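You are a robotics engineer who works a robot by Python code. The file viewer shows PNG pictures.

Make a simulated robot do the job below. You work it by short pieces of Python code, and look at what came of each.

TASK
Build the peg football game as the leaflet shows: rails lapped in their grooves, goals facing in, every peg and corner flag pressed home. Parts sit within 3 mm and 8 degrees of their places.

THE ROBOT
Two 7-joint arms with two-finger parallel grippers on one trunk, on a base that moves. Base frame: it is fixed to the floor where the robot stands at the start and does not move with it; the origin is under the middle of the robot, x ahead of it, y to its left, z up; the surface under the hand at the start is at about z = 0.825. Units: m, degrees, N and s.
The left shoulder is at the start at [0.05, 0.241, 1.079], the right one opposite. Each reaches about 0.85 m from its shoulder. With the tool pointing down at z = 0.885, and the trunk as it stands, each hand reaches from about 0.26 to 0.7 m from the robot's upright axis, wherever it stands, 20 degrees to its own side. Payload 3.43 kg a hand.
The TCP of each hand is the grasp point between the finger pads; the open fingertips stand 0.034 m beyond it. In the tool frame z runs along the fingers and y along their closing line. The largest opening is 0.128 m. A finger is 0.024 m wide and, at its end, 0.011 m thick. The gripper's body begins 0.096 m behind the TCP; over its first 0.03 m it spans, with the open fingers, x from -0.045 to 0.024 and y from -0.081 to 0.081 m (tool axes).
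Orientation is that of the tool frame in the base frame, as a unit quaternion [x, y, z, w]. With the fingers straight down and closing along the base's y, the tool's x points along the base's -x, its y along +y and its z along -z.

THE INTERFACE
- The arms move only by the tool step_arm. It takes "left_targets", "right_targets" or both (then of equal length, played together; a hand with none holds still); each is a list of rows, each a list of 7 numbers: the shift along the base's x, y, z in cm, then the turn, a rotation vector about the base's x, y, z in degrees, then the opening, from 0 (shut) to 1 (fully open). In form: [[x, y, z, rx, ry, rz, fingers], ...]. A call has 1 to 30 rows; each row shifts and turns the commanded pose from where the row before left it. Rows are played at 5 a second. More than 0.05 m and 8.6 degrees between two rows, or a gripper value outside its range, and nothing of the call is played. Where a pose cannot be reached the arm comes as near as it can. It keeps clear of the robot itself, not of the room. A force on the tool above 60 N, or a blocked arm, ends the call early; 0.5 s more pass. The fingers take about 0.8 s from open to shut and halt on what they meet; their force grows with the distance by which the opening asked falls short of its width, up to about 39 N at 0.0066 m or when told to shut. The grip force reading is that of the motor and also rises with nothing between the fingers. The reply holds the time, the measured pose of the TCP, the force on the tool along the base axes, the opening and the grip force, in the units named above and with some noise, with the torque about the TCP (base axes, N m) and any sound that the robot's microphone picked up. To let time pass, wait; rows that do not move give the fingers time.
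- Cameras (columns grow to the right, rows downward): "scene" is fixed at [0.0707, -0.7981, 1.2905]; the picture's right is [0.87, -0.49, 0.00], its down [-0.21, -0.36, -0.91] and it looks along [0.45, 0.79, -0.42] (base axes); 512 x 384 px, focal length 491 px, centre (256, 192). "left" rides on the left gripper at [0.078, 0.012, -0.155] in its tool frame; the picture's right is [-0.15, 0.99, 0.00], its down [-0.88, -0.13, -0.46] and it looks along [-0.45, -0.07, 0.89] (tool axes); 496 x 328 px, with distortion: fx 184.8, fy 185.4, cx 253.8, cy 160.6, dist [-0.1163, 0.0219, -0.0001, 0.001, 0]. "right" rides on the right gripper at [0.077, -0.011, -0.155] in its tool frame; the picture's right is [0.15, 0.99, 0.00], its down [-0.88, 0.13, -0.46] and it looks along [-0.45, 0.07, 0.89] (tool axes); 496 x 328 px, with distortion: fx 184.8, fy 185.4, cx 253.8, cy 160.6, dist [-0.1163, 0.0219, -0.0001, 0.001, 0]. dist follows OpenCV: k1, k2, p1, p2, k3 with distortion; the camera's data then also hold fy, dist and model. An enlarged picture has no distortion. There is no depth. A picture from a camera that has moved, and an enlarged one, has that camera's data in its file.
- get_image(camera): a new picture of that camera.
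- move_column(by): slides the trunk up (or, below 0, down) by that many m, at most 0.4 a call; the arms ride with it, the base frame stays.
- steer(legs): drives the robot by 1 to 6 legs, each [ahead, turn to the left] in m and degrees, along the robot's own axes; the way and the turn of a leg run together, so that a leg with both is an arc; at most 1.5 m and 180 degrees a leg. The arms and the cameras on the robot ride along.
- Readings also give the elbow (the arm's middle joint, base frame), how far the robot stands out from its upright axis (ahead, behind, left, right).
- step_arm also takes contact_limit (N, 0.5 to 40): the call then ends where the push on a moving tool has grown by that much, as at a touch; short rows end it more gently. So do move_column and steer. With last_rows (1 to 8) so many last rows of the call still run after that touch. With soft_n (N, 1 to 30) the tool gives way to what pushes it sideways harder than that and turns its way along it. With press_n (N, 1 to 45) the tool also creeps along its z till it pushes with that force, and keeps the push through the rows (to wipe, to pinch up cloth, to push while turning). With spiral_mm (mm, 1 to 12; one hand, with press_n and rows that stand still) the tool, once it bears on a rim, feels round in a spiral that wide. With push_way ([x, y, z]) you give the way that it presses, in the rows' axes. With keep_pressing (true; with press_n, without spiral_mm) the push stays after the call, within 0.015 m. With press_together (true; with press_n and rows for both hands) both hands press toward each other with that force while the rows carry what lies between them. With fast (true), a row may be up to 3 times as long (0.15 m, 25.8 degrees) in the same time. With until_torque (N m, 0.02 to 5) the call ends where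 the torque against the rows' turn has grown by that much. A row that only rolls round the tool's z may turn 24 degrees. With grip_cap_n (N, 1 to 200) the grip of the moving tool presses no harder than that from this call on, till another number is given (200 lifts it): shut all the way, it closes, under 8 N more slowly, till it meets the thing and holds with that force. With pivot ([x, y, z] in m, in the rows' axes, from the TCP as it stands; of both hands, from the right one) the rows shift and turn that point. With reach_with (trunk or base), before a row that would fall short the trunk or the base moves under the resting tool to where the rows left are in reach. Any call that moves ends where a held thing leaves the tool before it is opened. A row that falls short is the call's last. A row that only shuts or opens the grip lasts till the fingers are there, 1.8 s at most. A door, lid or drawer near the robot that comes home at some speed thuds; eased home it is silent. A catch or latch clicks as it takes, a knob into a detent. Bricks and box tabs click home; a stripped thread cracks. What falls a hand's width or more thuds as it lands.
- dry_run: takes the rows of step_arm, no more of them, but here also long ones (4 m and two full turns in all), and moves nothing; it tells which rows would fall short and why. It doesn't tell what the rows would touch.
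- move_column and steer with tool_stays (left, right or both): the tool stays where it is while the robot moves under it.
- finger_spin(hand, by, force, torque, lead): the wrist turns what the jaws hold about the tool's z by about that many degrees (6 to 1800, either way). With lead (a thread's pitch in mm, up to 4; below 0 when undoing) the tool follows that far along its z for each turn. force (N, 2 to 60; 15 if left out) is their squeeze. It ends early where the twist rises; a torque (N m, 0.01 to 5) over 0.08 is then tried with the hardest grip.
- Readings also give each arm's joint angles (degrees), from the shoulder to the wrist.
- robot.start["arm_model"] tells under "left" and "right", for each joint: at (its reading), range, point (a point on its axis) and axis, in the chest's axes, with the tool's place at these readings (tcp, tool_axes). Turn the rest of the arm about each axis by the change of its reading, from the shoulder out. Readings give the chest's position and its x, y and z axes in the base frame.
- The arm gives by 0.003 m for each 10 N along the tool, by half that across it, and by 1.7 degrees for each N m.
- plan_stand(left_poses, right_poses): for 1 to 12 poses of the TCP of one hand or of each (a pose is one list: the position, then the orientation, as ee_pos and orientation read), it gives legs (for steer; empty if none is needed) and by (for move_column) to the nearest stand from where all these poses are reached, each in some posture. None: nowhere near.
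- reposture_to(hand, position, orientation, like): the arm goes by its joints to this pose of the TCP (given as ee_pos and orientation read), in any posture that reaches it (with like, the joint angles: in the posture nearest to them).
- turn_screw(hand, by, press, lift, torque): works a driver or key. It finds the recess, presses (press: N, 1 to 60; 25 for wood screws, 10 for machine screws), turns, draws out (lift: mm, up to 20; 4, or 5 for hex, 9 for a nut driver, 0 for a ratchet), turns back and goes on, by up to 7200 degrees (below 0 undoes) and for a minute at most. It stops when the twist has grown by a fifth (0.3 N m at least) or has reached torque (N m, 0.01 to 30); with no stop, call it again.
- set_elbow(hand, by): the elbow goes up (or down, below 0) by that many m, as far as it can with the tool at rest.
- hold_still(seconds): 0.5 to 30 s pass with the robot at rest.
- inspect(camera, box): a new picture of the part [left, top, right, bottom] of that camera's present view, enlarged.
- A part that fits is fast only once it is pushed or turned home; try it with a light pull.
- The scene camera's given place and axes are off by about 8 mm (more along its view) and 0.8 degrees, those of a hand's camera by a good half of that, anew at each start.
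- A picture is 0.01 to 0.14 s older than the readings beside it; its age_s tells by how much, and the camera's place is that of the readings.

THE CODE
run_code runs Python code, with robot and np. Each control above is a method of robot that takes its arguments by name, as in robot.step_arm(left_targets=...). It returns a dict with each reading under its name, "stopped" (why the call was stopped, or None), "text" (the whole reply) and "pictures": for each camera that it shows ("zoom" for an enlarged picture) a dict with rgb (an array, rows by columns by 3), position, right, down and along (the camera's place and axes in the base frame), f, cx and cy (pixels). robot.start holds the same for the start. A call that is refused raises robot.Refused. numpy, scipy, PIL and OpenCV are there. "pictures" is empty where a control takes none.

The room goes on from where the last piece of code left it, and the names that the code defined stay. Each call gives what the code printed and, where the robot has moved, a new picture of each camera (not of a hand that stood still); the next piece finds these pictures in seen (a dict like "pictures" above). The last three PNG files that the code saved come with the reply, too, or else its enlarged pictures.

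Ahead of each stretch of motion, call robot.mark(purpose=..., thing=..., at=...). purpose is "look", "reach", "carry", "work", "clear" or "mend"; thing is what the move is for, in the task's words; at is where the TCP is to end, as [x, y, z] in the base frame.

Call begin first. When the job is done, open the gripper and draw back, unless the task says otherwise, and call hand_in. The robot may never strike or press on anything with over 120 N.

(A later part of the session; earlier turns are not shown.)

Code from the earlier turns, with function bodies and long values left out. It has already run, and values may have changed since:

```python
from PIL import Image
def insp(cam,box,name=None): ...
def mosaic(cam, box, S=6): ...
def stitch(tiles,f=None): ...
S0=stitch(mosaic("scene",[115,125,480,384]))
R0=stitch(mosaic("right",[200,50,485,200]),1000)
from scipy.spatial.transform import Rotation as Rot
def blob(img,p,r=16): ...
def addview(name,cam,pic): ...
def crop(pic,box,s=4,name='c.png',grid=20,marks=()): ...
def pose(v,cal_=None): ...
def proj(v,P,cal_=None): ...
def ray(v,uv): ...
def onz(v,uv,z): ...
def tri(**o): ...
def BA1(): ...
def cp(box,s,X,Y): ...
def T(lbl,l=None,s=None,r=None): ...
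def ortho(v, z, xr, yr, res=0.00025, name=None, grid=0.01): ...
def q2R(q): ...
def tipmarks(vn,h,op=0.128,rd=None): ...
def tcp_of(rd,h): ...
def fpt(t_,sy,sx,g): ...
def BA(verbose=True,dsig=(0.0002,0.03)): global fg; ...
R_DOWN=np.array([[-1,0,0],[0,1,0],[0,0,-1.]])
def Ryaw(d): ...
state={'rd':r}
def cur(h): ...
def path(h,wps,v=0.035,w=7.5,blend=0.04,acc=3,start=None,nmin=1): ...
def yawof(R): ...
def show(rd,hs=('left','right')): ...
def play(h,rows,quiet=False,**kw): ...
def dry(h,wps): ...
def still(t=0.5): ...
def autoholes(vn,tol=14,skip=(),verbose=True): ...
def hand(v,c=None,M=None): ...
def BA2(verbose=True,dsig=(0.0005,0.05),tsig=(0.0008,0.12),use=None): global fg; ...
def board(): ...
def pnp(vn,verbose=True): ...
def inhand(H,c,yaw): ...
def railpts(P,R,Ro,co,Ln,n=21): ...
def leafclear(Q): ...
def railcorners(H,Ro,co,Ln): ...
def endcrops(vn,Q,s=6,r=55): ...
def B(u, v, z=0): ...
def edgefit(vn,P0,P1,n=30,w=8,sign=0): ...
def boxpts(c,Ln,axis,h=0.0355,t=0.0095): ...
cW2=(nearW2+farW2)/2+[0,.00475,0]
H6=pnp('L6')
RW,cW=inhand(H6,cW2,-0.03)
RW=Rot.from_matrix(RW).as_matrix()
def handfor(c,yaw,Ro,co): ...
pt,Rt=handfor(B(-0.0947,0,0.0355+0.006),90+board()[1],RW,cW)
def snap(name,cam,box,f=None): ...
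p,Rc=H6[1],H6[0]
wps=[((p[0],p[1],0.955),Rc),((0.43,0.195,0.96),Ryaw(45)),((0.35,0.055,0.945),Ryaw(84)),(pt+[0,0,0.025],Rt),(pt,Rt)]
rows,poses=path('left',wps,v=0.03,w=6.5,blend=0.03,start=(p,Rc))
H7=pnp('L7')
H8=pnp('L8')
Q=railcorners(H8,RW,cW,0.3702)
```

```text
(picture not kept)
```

```python
rd=play('left',[[0.04,-0.03,-0.1,0,0.1,-0.25,0],[0,0,0,0,0,0,0],[0,0,0,0,0,0,0]])
v=snap('L9','left',[60,0,330,200],800); autoholes('L9',tol=20,verbose=False); H9=pnp('L9')
Q=railcorners(H9,RW,cW,0.3702); print(Q[[1,3]].mean(0),Q[[5,7]].mean(0),B(-0.0947,-0.1851),B(-0.0947,0.1851))
```

```text
left [0.3273, -0.0036, 0.8942] [-0.16 -0.32 89.84] F [0.34, -0.28, -0.73] T [-0.02, 0.04, -0.03] op 0.0092 39.2 j [134.0, 4.4, -120.5, 112.1, 128.7, -56.5, 172.9]
t 28.5 chest [-0.0004, -0.0007, 1.0792] ["left joints allow a turn about the tool's z of: [360.0, -20.0]"]

 L9 11 holes
L9 d [ 0.85 -0.47  0.33] [-0.041 -0.033 -0.027] rms 0.07 hand [ 0.3272 -0.003   0.8954] [-0.14 -0.36 89.76] true-read [-0.06  0.61  1.18]
[ 0.3267 -0.1878  0.8453] [0.3285 0.1824 0.8463] [ 0.3274 -0.1879  0.8441] [0.3279 0.1823 0.8441]
at 29 s; pictures: scene, z.png
```

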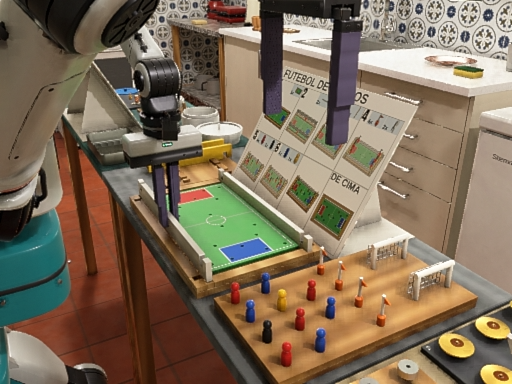

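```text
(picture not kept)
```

```python
rows=[[0.005,0,-0.03,0,0,0.035,0]]*4+[[0,0,-0.1,0,0,0,0]]*2+[[0,0,-0.2,0,0,0,0]]*5
rd=play('left',rows,contact_limit=5)
v=snap('L10','left',[60,0,330,200],800); autoholes('L10',tol=20,verbose=False); H9=pnp('L10')
Q=railcorners(H9,RW,cW,0.3702); print(Q[[1,3]].mean(0),Q[[5,7]].mean(0))
s3=snap('S10','scene',[115,170,230,300])
Image.fromarray(endcrops('S10',boxpts((-0.0947,0,0.0257),0.3702,'y'),r=65)).save('z.png')
```

```text
STOPPED stopped in row 8 (left hand): the force on the tool changed by as much as was asked; the commanded pose now lies on the row's line, as far along as the tool got
left [0.3299, -0.003, 0.894] [-0.08 -0.24 89.84] F [-1.0, -0.6, 1.4] T [-0.1, 0.0, 0.0] op 0.0092 39.1 j [134.3, 4.1, -121.0, 111.9, 129.3, -55.9, 172.3]
t 30.6 chest [-0.0001, 0.0, 1.0789] ["left joints allow a turn about the tool's z of: [360.0, -20.0]", "stopped in row 8 (left hand): the force on the tool changed by as much as was asked; the commanded pose now lies on the row's line, as far along as the tool got"]

 L10 11 holes
L10 d [ 0.35 -0.3  -0.57] [ 0.015  0.047 -0.026] rms 0.09 hand [ 0.3282 -0.0038  0.8938] [-0.18 -0.23 89.78] true-read [-1.68 -0.77 -0.19]
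[ 0.3278 -0.1887  0.8442] [0.3294 0.1815 0.8443]
at 31 s; pictures: scene, z.png
```

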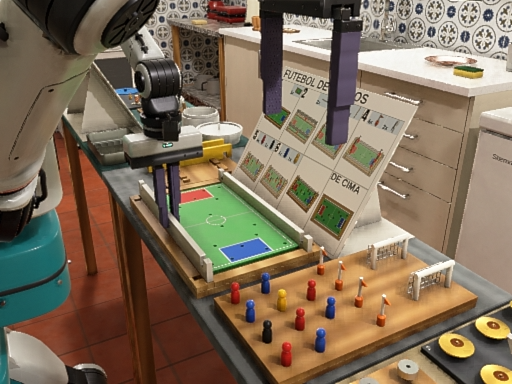

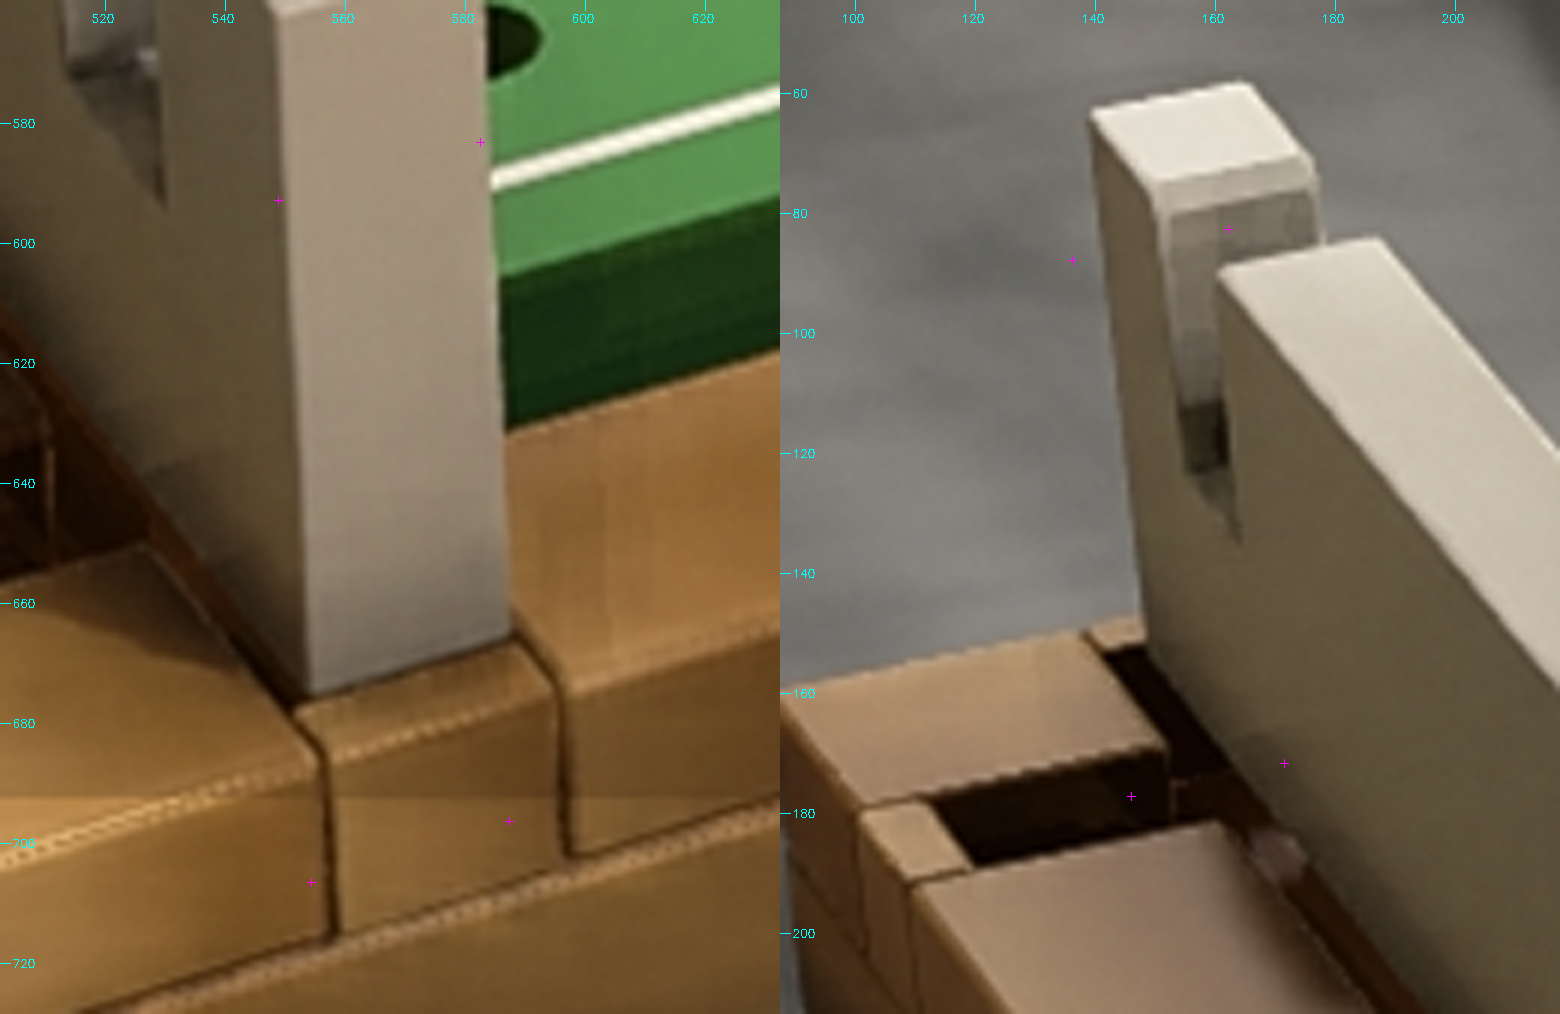

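```python
rd=play('left',[[-0.045,0.04,0.02,0,0,0.07,0],[-0.045,0.04,0,0,0,0.07,0],[0,0,0,0,0,0,0],[0,0,0,0,0,0,0]])
v=snap('L11','left',[60,0,330,200],800); autoholes('L11',tol=20,verbose=False); H9=pnp('L11')
Q=railcorners(H9,RW,cW,0.3702); print(Q[[1,3]].mean(0),Q[[5,7]].mean(0),B(-0.0947,-0.1851),B(-0.0947,0.1851))
```

```text
left [0.3279, -0.003, 0.8935] [ 0.4  -0.24 90.32] F [-0.45, 0.19, 0.07] T [-0.13, -0.01, -0.03] op 0.0092 39.1 j [134.2, 4.2, -121.0, 111.8, 129.7, -56.1, 172.5]
t 31.4 chest [-0.0001, 0.0, 1.0789] ["left joints allow a turn about the tool's z of: [360.0, -20.0]"]

 L11 11 holes
L11 d [ 1.79  0.51 -0.22] [ 0.005 -0.004  0.111] rms 0.08 hand [ 0.3272 -0.0032  0.8939] [ 0.31 -0.22 90.22] true-read [-0.67 -0.22  0.45]
[ 0.3278 -0.1881  0.8444] [0.3266 0.1821 0.8444] [ 0.3274 -0.1879  0.8441] [0.3279 0.1823 0.8441]
at 31 s; pictures: scene, z.png
```

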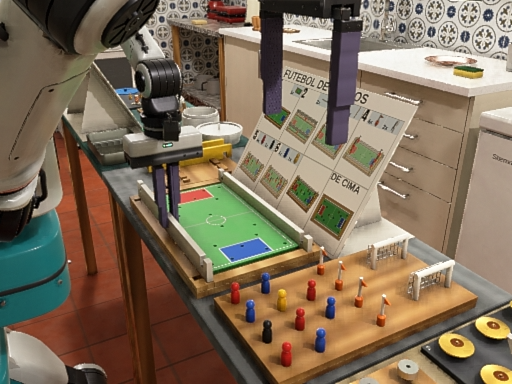

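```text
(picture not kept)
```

```python
s3=snap('S11','scene',[115,170,230,300]); r3=snap('R11','right',[285,60,360,110],1200); autoholes('R11',verbose=False); pnp('R11')
Image.fromarray(endcrops('S11',Q+[0,0,-0.012],r=65)).save('z.png')
m=proj('R11',Q[:4]); c=m.mean(0); crop(r3['pic'],[c[0]-60,c[1]-50,c[0]+70,c[1]+50],9,'c1.png',marks=m,grid=10)
Tq=boxpts((-0.0947,0,0.0355),0.3702,'y')
print(proj('S11',Tq), proj('S11',Q), proj('R11',Tq[:4]))
```

```text
R11 15 holes
R11 d [-0.16  0.41  0.2 ] [0.015 0.003 0.011] rms 0.14 hand [ 0.4037 -0.3134  1.1541] [ 0.13  0.01 -0.02] true-read [-0.12  0.26  0.71]
[[547.3116 560.8357]
 [552.9585 675.711 ]
 [581.1405 551.1735]
 [586.1145 665.6185]
 [133.5435  62.762 ]
 [143.3477 152.7608]
 [159.5505  57.7539]
 [168.9587 147.473 ]] [[583.5004 550.4915]
 [587.9115 665.0964]
 [549.744  560.1019]
 [554.8215 675.1475]
 [156.6203  57.9299]
 [165.6771 147.7885]
 [130.6058  62.8838]
 [140.0567 153.028 ]] [[184.0909 216.2252]
 [155.5882 210.339 ]
 [175.9284 247.0842]
 [148.3059 239.0057]]
at 31 s; pictures: z.png, c1.png
```

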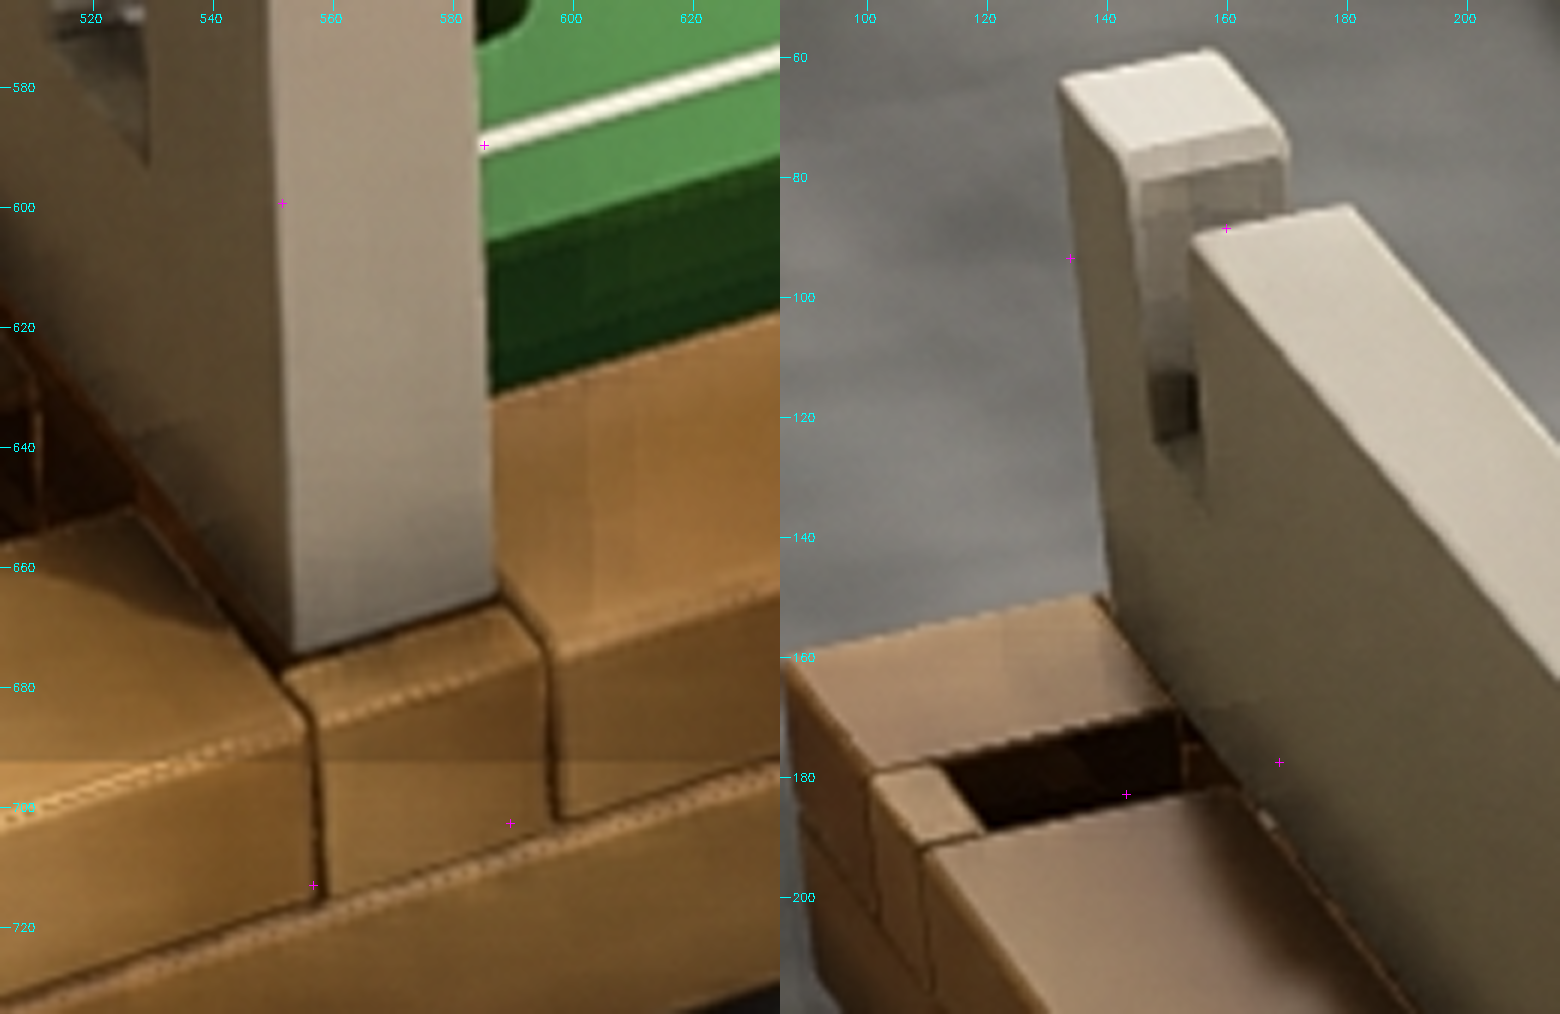

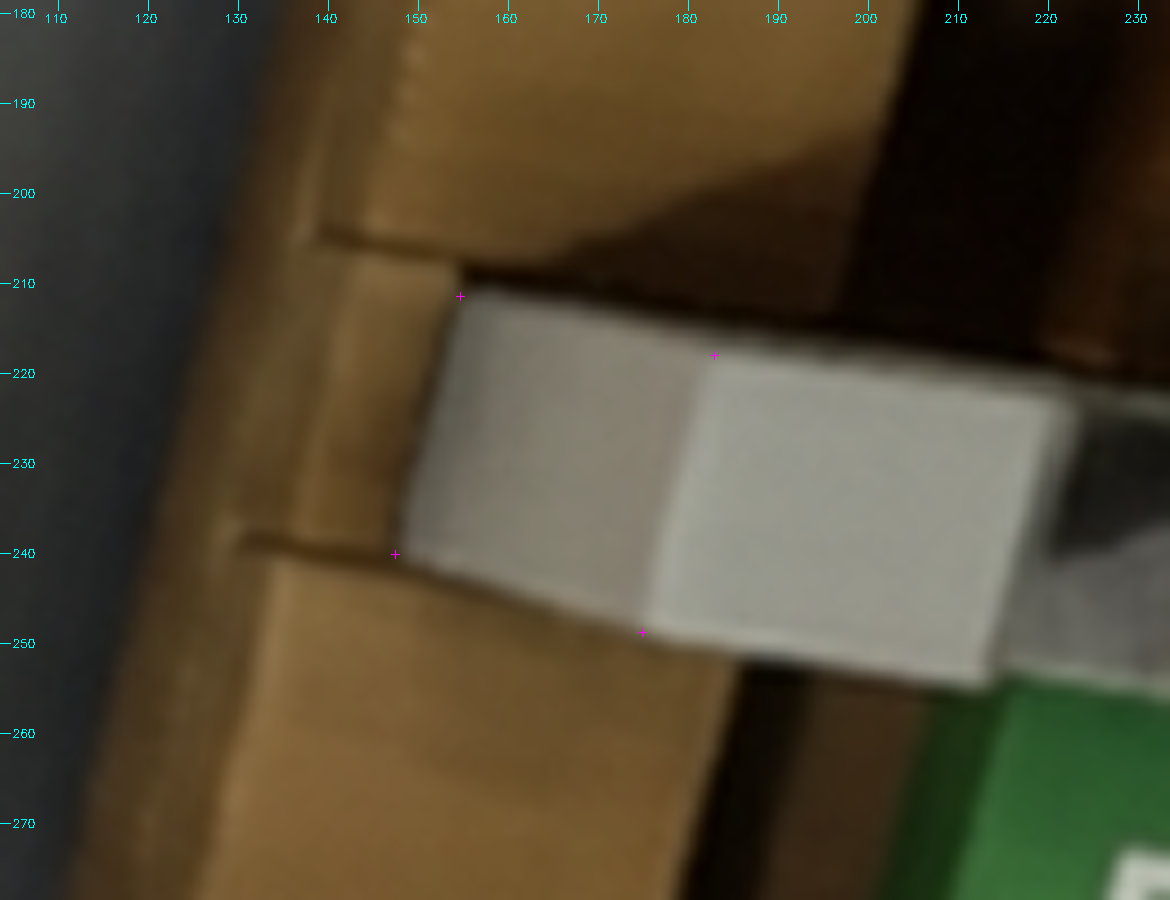

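```python
rows=[[0.01,0.005,-0.08,0.2,0,0,0],[0.01,0.005,-0.08,0.2,0,0,0],[0,0,-0.1,0,0,0,0],[0,0,-0.15,0,0,0,0],[0,0,-0.2,-0.2,0,0,0],[0,0,-0.2,-0.2,0,0,0],[0,0,-0.2,0,0,0,0],[0,0,-0.2,0,0,0,0]]
rd=play('left',rows,contact_limit=6)
s3=snap('S12','scene',[115,170,230,300])
Image.fromarray(endcrops('S12',boxpts((-0.0947,0,0.0257),0.3702,'y'),r=65)).save('z.png')
```

```text
left [0.328, -0.0022, 0.8845] [ 0.08 -0.41 90.16] F [0.3, 0.0, 4.1] T [-0.06, 0.01, -0.08] op 0.0092 38.8 j [133.9, 3.1, -122.5, 112.3, 128.9, -54.0, 172.9]
t 33.3 chest [-0.0005, -0.0001, 1.0789] ["left joints allow a turn about the tool's z of: [360.0, -20.0]"]
at 33 s; pictures: scene, left, z.png
```

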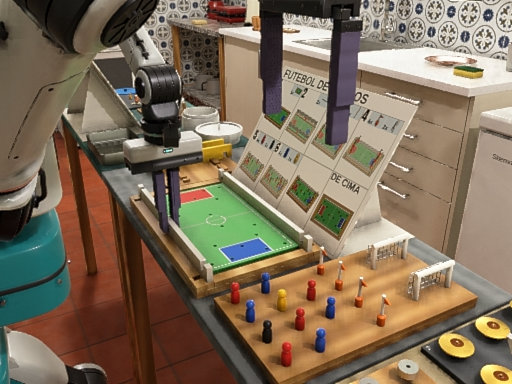

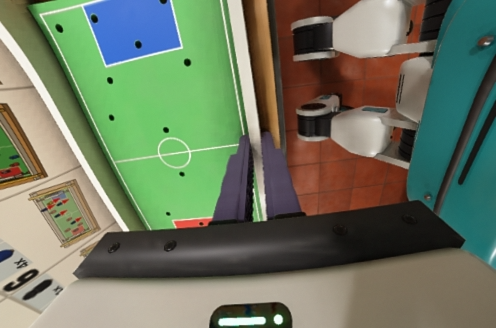

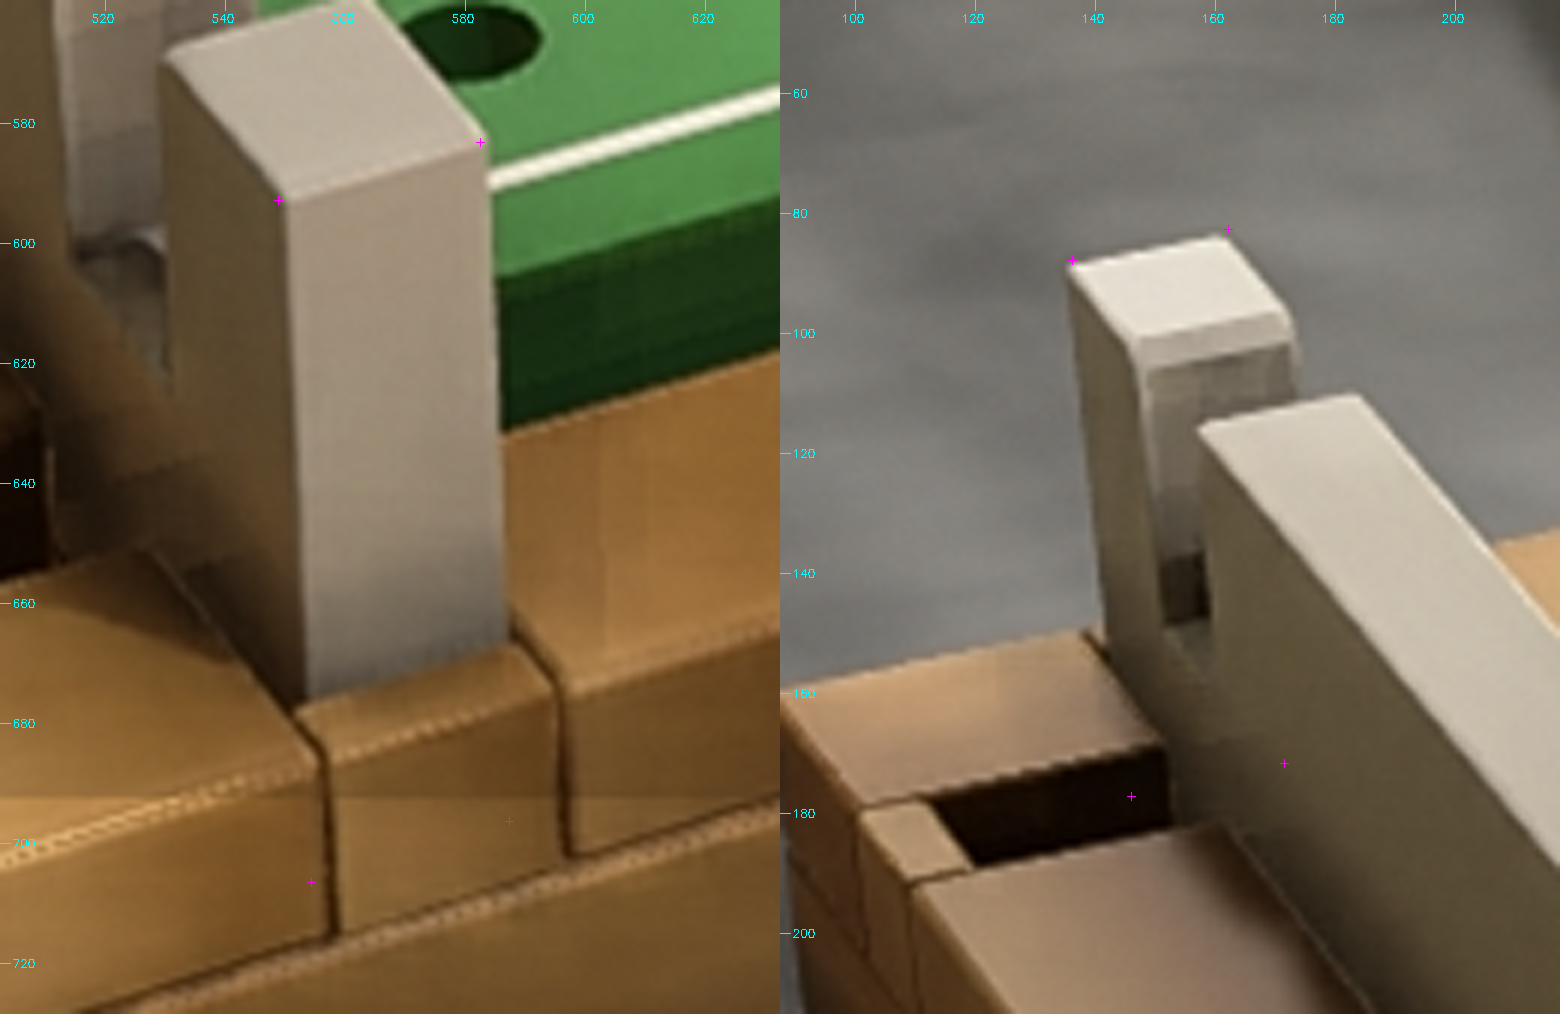

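```python
zt=0.8659
a=crop(R0,[1620,570,1760,630],6,None,grid=10);b=crop(R0,[1320,920,1460,980],6,None,grid=10)
Image.fromarray(np.vstack([a,b])).save('z.png')
for lbl,n,f_ in (('Y1',[(1638,585),(1656,588)],[(1348,953),(1363,956)]),('Y2',[(1728,599),(1746,602)],[(1421,963),(1436,965)])):
    print(lbl,[onz('R0',p,zt) for p in n+f_])
print([onz('L0',p,zt) for p in [(1876,303),(1903,300),(2003,283),(2030,280)]])
robot.mark(purpose="clear",thing="second white side rail",at=[0.3275,-0.003,0.93])
rd=play('left',[[0,0,0.1,0,0,0,0.22],[0,0,0,0,0,0,0.22],[0,0,0,0,0,0,0.22]],quiet=True); print(rd['left_opening'],rd['left_ee_pos'])
robot.mark(purpose="reach",thing="first yellow end rail",at=[0.5078,0.3376,0.88])
p,Rc=np.array([0.3275,-0.003,0.8835]),Ryaw(90)
rows,poses=path('left',[((p[0],p[1],0.94),Ryaw(90),0.22),((0.50,0.3376,0.945),Ryaw(0),0.22),((0.5078,0.3376,0.92),Ryaw(0),0.22),((0.5078,0.3376,0.88),Ryaw(0),0.2)],v=0.04,w=7.5,blend=0.025,start=(p,Rc))
print(len(rows)); rd=play('left',rows)
v=snap('L13','left',[0,0,330,200],800); autoholes('L13',tol=20,verbose=False); H=pnp('L13')
for yo in(-.00475,.00475):
    e=edgefit('L13',np.array([0.41,0.3376+yo,zt]),np.array([0.49,0.3376+yo,zt]),n=5)
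    print(np.array([onz('L13',q,zt) for q in e])[:,:2].T)
crop(v['pic'],[0,0,1700,1100],1,'c1.png',grid=100,marks=[proj('L13',[0.5078-0.115,0.3376+s*.00475,zt]) for s in(1,-1)]);
```

```text
Y1 [array([0.3926, 0.3322, 0.8659]), array([0.3928, 0.342 , 0.8659]), array([0.6211, 0.3331, 0.8659]), array([0.622 , 0.3433, 0.8659])]
Y2 [array([0.393 , 0.3809, 0.8659]), array([0.3931, 0.3908, 0.8659]), array([0.6222, 0.3805, 0.8659]), array([0.6224, 0.3903, 0.8659])]
[array([0.3926, 0.3323, 0.8659]), array([0.393 , 0.3426, 0.8659]), array([0.3927, 0.3802, 0.8659]), array([0.3931, 0.3903, 0.8659])]
0.0285 [0.3277, -0.0022, 0.883]
18
left [0.509, 0.3392, 0.8785] [ 0.11 -0.11  0.23] F [0.5, -0.2, -0.8] T [0.01, 0.02, 0.0] op 0.0262 0.0 j [115.1, 51.1, -120.9, 87.3, 105.9, -80.2, 30.9]
t 38.2 chest [-0.0001, -0.0003, 1.081] ["left joints allow a turn about the tool's z of: [200.0, -140.0]"]

 L13 5 holes
L13 d [-0.46 -0.69  0.7 ] [-0.03   0.004 -0.006] rms 0.08 hand [0.509  0.3378 0.8792] [ 0.09 -0.19  0.27] true-read [-0.04 -1.44  0.67]
[[0.41   0.4265 0.4451 0.4661 0.49  ]
 [0.3327 0.3327 0.3327 0.3326 0.3326]]
[[0.41   0.4265 0.4451 0.4661 0.49  ]
 [0.3432 0.3431 0.3431 0.343  0.343 ]]
at 38 s; pictures: scene, left, z.png, c1.png
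```

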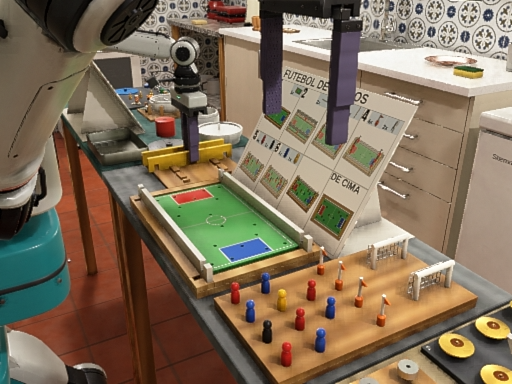

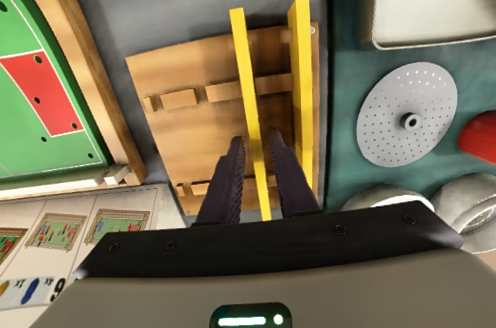

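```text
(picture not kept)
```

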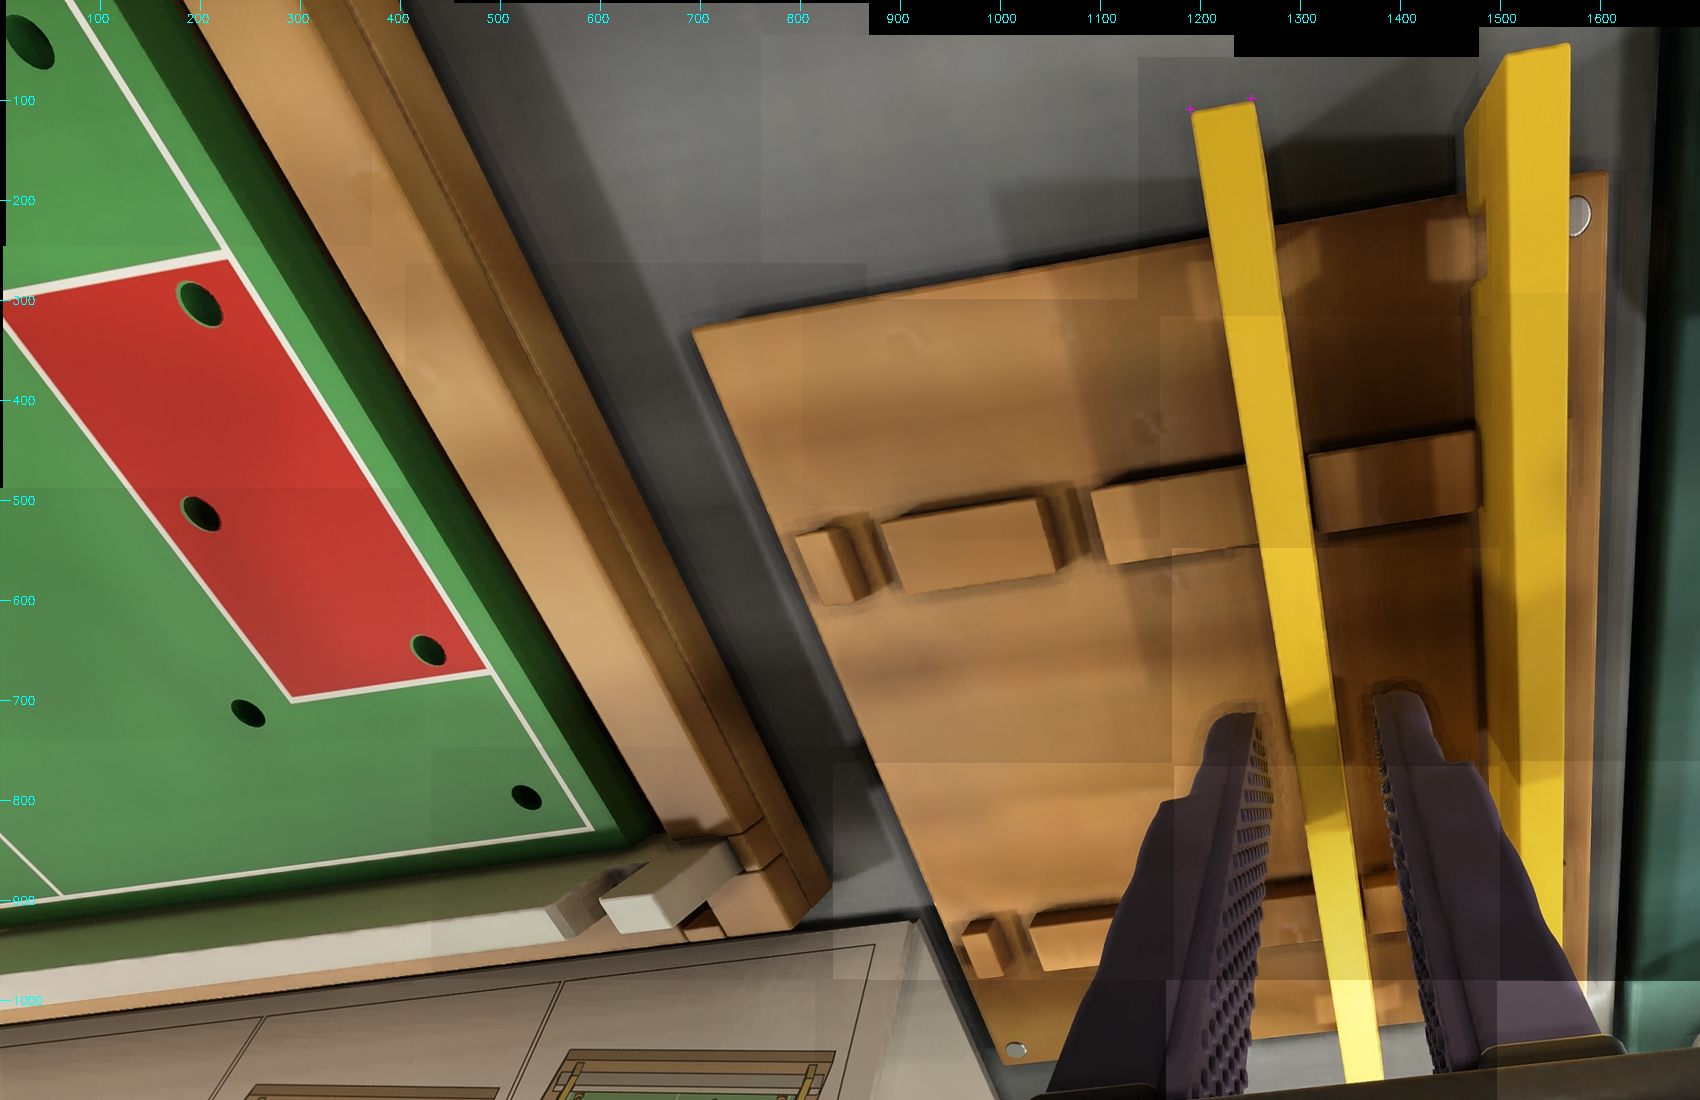

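```python
rd=play('left',[[0,0,0,0,0,0,0.0]]); 
v=snap('L14','left',[0,0,300,160],800); autoholes('L14',tol=20,verbose=False); H=pnp('L14')
def yellow_inhand(vn,H,cx=-0.0005):
    """top of the held yellow rail in the tool frame, from its edges in the hand camera"""
    W=lambda q:H[1]+H[0]@np.array(q)
    def back(uv,z):
        p,d=ray(vn,uv); p=H[0].T@(p-H[1]); d=H[0].T@d; return p+d*(z-p[2])/d[2]
    zz=cW[2]; E=[]
    for yo in(-.0048,.0048):
        e=edgefit(vn,W([0.108,yo,zz]),W([0.03,yo,zz]),n=8); E.append(np.array([back(q,zz) for q in e]))
    e=edgefit(vn,W([0.115+cx,-.003,zz]),W([0.115+cx,.003,zz]),n=4,w=22); end=np.array([back(q,zz) for q in e])
    print('edges',E[0][:,1]*1e3,E[1][:,1]*1e3,'end',end[:,0]*1e3)
    return E,end
RW,cW=inhand(H,[0.5078,0.3378,0.8659],-0.07); print(cW); yellow_inhand('L14',H,cW[0])
RW=Rot.from_euler('z',Rot.from_matrix(RW@R_DOWN.T).as_rotvec()[2]*-1).as_matrix()@RW; cW[1]=0
pt,Rt=handfor(B(0,0.1648,0.0257+0.0355+0.004),board()[1],RW,cW); print(pt,yawof(Rt))
p,Rc=H[1],H[0]
wps=[((p[0],p[1],0.94),Rc),((0.425,0.26,0.945),Rt),(pt+[0,0,0.018],Rt),(pt,Rt)]
rows,poses=path('left',wps,v=0.03,blend=0.03,start=(p,Rc))
print(len(rows),min(leafclear(railpts(P,R,RW,cW,0.231)) for P,R in poses))
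```

```text
left [0.5089, 0.3393, 0.8784] [ 0.11 -0.    0.23] F [0.05, 0.06, 0.46] T [0.04, 0.03, -0.03] op 0.0089 39.5 j [115.1, 51.1, -120.9, 87.2, 106.0, -80.3, 30.9]
t 38.8 chest [-0.0001, -0.0002, 1.081] ["left joints allow a turn about the tool's z of: [200.0, -140.0]"]

 L14 5 holes
L14 d [-0.39 -0.72  0.7 ] [-0.026  0.008  0.002] rms 0.1 hand [0.5089 0.3379 0.8791] [ 0.11 -0.11  0.27] true-read [-0.   -1.42  0.65]
[ 0.0011 -0.0001  0.0131]
edges [-5.0971 -5.082  -5.0915 -5.0891 -5.1021 -5.0893 -5.0845 -5.0609] [5.638  5.6255 5.2925 5.5958 5.6058 5.5888 5.5804 5.561 ] end [115.8843 115.87   115.8839 115.8972]
[0.4236 0.1619 0.9225] [ 0.1098 -0.1092 -0.0694]
12 0.03912718796118926
at 39 s; pictures: scene, left, z.png
```

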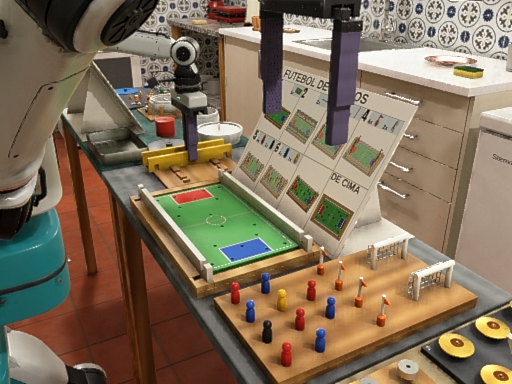

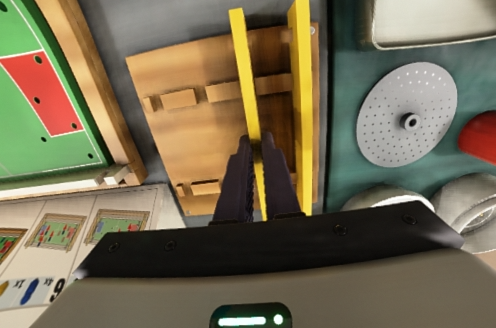

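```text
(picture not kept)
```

```python
robot.mark(purpose="carry",thing="first yellow end rail",at=[0.4236,0.1619,0.883])
rd=play('left',rows+[[0,0,0,0,0,0,0]])
v=snap('L15','left',[60,0,330,200],800); autoholes('L15',tol=20,verbose=False); H=pnp('L15')
Q=railcorners(H,RW,cW,0.230); print(Q[[1,3]].mean(0),Q[[5,7]].mean(0),B(-0.115,0.1648),B(0.115,0.1648))
yellow_inhand('L15',H,cW[0])
s3=snap('S15','scene',[120,140,245,215])
crop(s3['pic'],[0,0,800,450],2,'z.png',marks=proj('S15',Q),grid=50);
```

```text
left [0.4233, 0.1626, 0.922] [-0.11 -0.11 -0.11] F [-0.6, 0.3, 0.0] T [-0.02, 0.02, 0.0] op 0.0089 38.8 j [122.2, 37.9, -115.0, 108.6, 112.5, -78.8, 62.8]
t 41.6 chest [0.0004, -0.0014, 1.0797] ["left joints allow a turn about the tool's z of: [240.0, -120.0]"]

 L15 14 holes
L15 d [-0.93 -0.52  0.85] [-0.046  0.012 -0.092] rms 0.12 hand [0.423  0.1619 0.9228] [-0.13 -0.23 -0.18] true-read [-0.29 -0.68  0.81]
[0.307  0.1621 0.8739] [0.537  0.1614 0.8744] [0.3075 0.1621 0.8441] [0.5375 0.1618 0.8441]
edges [-5.0606 -5.0796 -5.0178 -6.0515 -6.0254 -5.982  -5.9499 -5.9161] [5.6183 5.6428 5.2866 5.6082 5.6066 5.6152 5.6073 5.5957] end [115.9039 115.9035 115.8982 115.9092]
at 42 s; pictures: scene, left, z.png
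```

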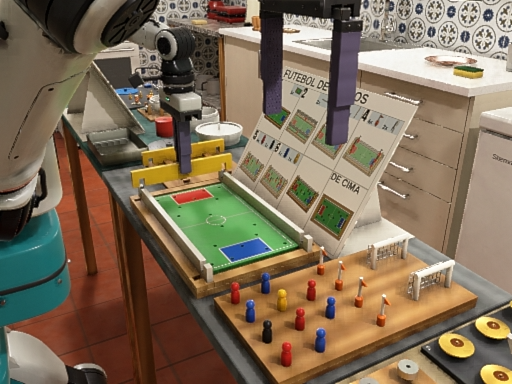

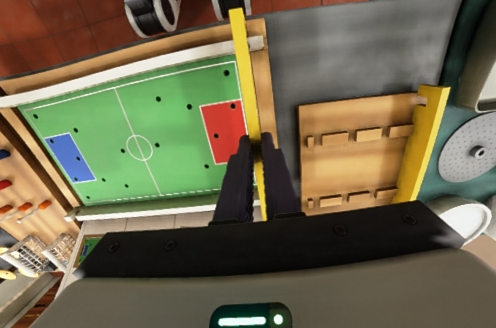

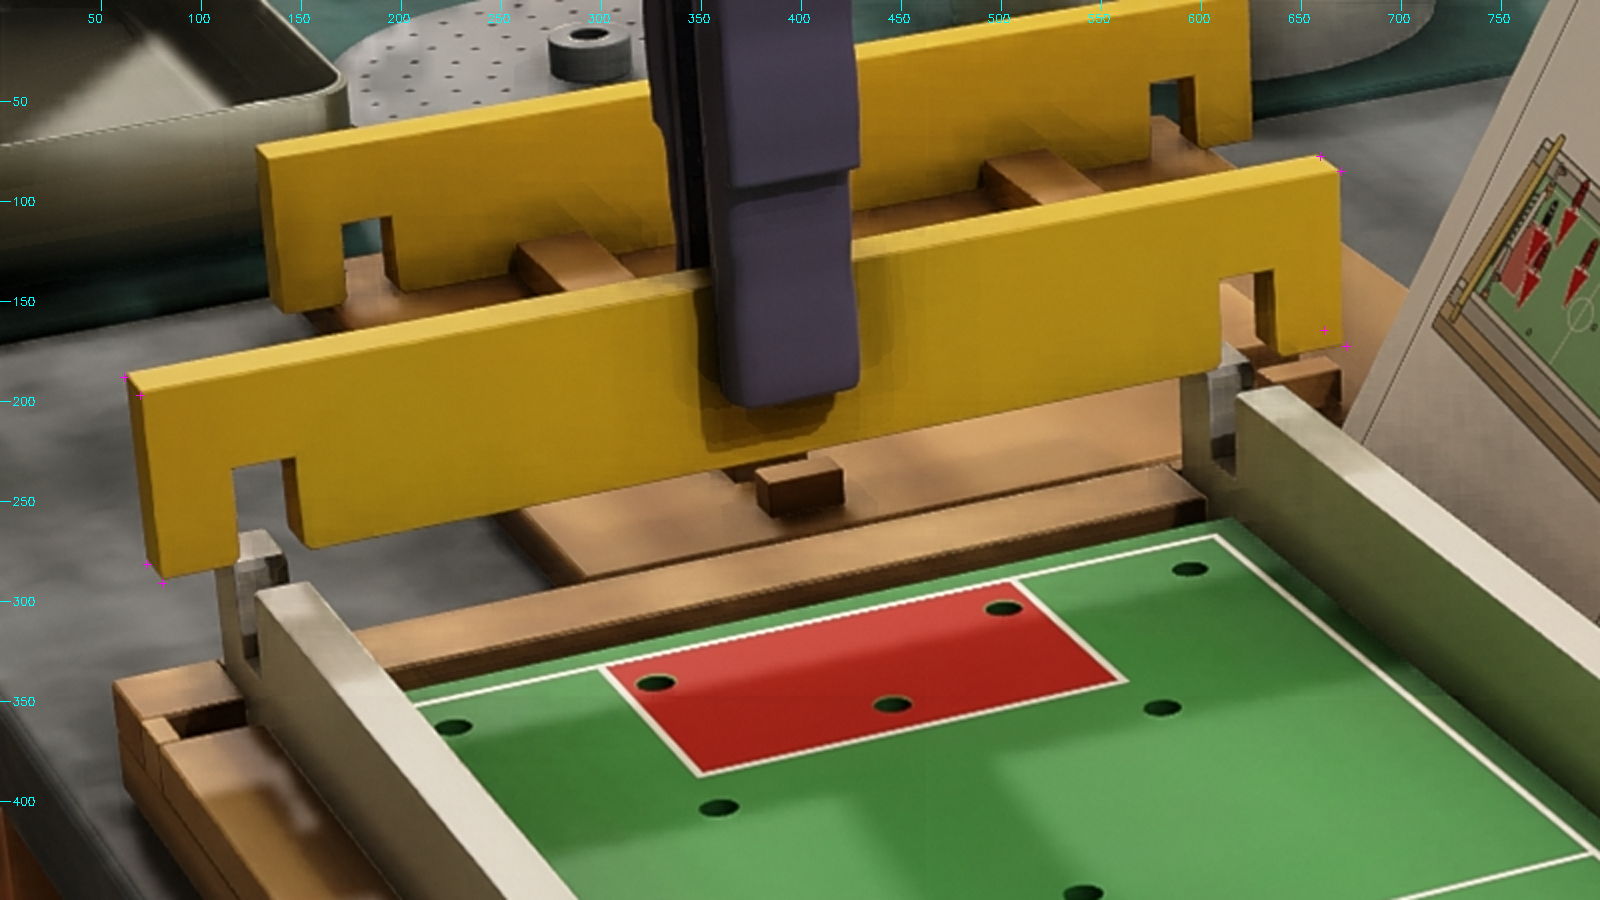

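```python
rows=[[0.03,0,-0.3,0,0,0,0]]+[[0,0,-0.45,0,0,0,0]]*5+[[0,0,-0.3,0,0,0,0]]*4+[[0,0,-0.2,0,0,0,0]]*2
rd=play('left',rows,contact_limit=7)
s3=snap('S16','scene',[120,140,245,215])
crop(s3['pic'],[0,100,800,450],2,'z.png',marks=proj('S16',boxpts((0,0.1648,0.0257),0.23,'x')),grid=50);
```

```text
left [0.4224, 0.1618, 0.8827] [ 0.   -0.11 -0.11] F [-0.3, 0.3, 1.6] T [0.01, 0.03, 0.09] op 0.0089 38.4 j [117.8, 37.7, -116.8, 109.8, 107.9, -74.8, 64.4]
t 44.2 chest [0.0003, -0.0015, 1.0797] ["left joints allow a turn about the tool's z of: [240.0, -120.0]"]
at 44 s; pictures: scene, left, z.png
```

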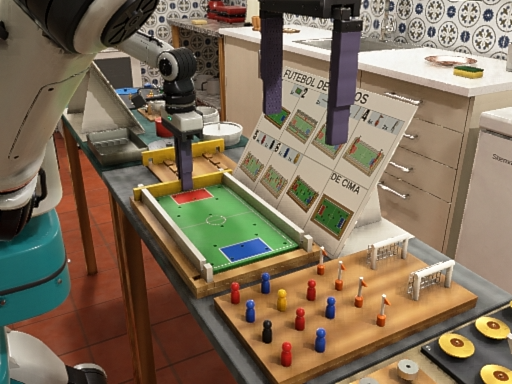

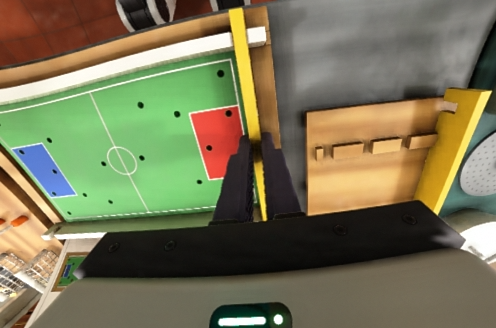

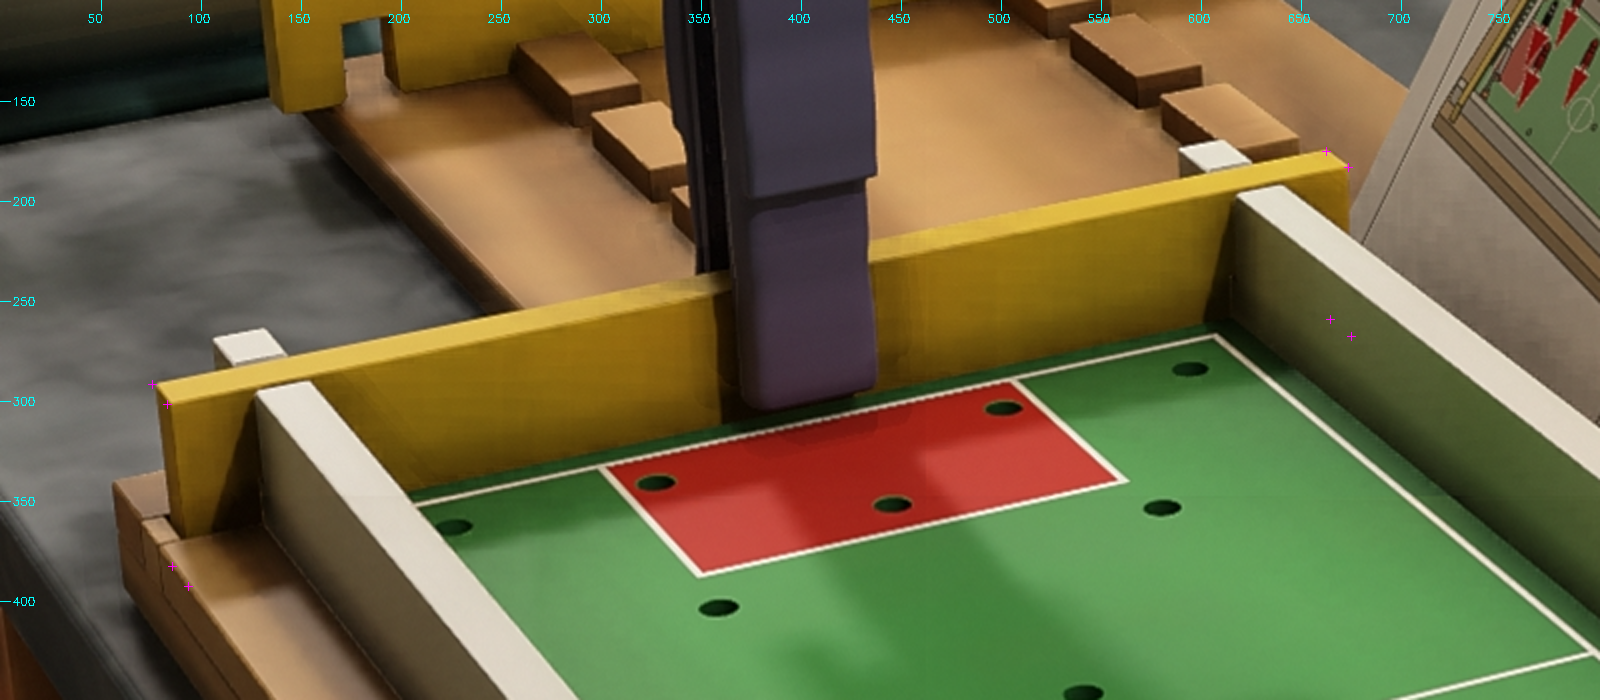

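```python
robot.mark(purpose="clear",thing="first yellow end rail",at=[0.423,0.162,0.93])
rd=play('left',[[0,0,0.03,0,0,0,0.22],[0,0,0,0,0,0,0.22],[0,0,0,0,0,0,0.22]],quiet=True); print(rd['left_opening'],rd['left_ee_pos'])
robot.mark(purpose="reach",thing="second yellow end rail",at=[0.5078,0.3857,0.88])
p,Rc=np.array([0.4232,0.1618,0.8828]),Ryaw(-0.1)
rows,poses=path('left',[((p[0],p[1],0.935),Ryaw(0),0.22),((0.5078,0.3857,0.94),Ryaw(0),0.22),((0.5078,0.3857,0.88),Ryaw(-0.1),0.2)],v=0.04,w=7.5,blend=0.025,start=(p,Rc))
print(len(rows)); rd=play('left',rows)
v=snap('L17','left',[0,0,330,200],800); autoholes('L17',tol=20,verbose=False); H=pnp('L17')
for yo in(-.00475,.00475):
    e=edgefit('L17',np.array([0.41,0.3857+yo,zt]),np.array([0.49,0.3857+yo,zt]),n=5)
    print(np.array([onz('L17',q,zt) for q in e])[:,:2].T)
a=crop(S0,[1190,700,1420,1010],4,None,grid=20);b=crop(S0,[1730,790,2070,1100],4,None,grid=20)
Image.fromarray(a).save('c1.png');Image.fromarray(b).save('c2.png');crop(R0,[50,540,440,930],3,'z.png');
```

```text
0.0285 [0.424, 0.1617, 0.8818]
12
left [0.5067, 0.3861, 0.8778] [ 0.34 -0.11 -0.34] F [0.0, -0.5, 0.5] T [0.01, -0.01, 0.0] op 0.0264 0.1 j [115.0, 55.5, -121.0, 84.2, 104.6, -81.7, 23.6]
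t 48.4 chest [-0.0006, -0.001, 1.0808] ["left joints allow a turn about the tool's z of: [190.0, -150.0]"]

 L17 1 holes
L17 d [-1.17  0.14 -0.44] [ 0.01   0.014 -0.022] rms 0.02 hand [0.5078 0.3857 0.8778] [ 0.08 -0.3  -0.33] true-read [ 1.12 -0.37 -0.03]
[[0.41   0.4265 0.445  0.466  0.49  ]
 [0.3812 0.3812 0.3811 0.3811 0.3811]]
[[0.41   0.4265 0.445  0.466  0.49  ]
 [0.3916 0.3915 0.3915 0.3915 0.3914]]
at 48 s; pictures: scene, left, c1.png, c2.png, z.png
```

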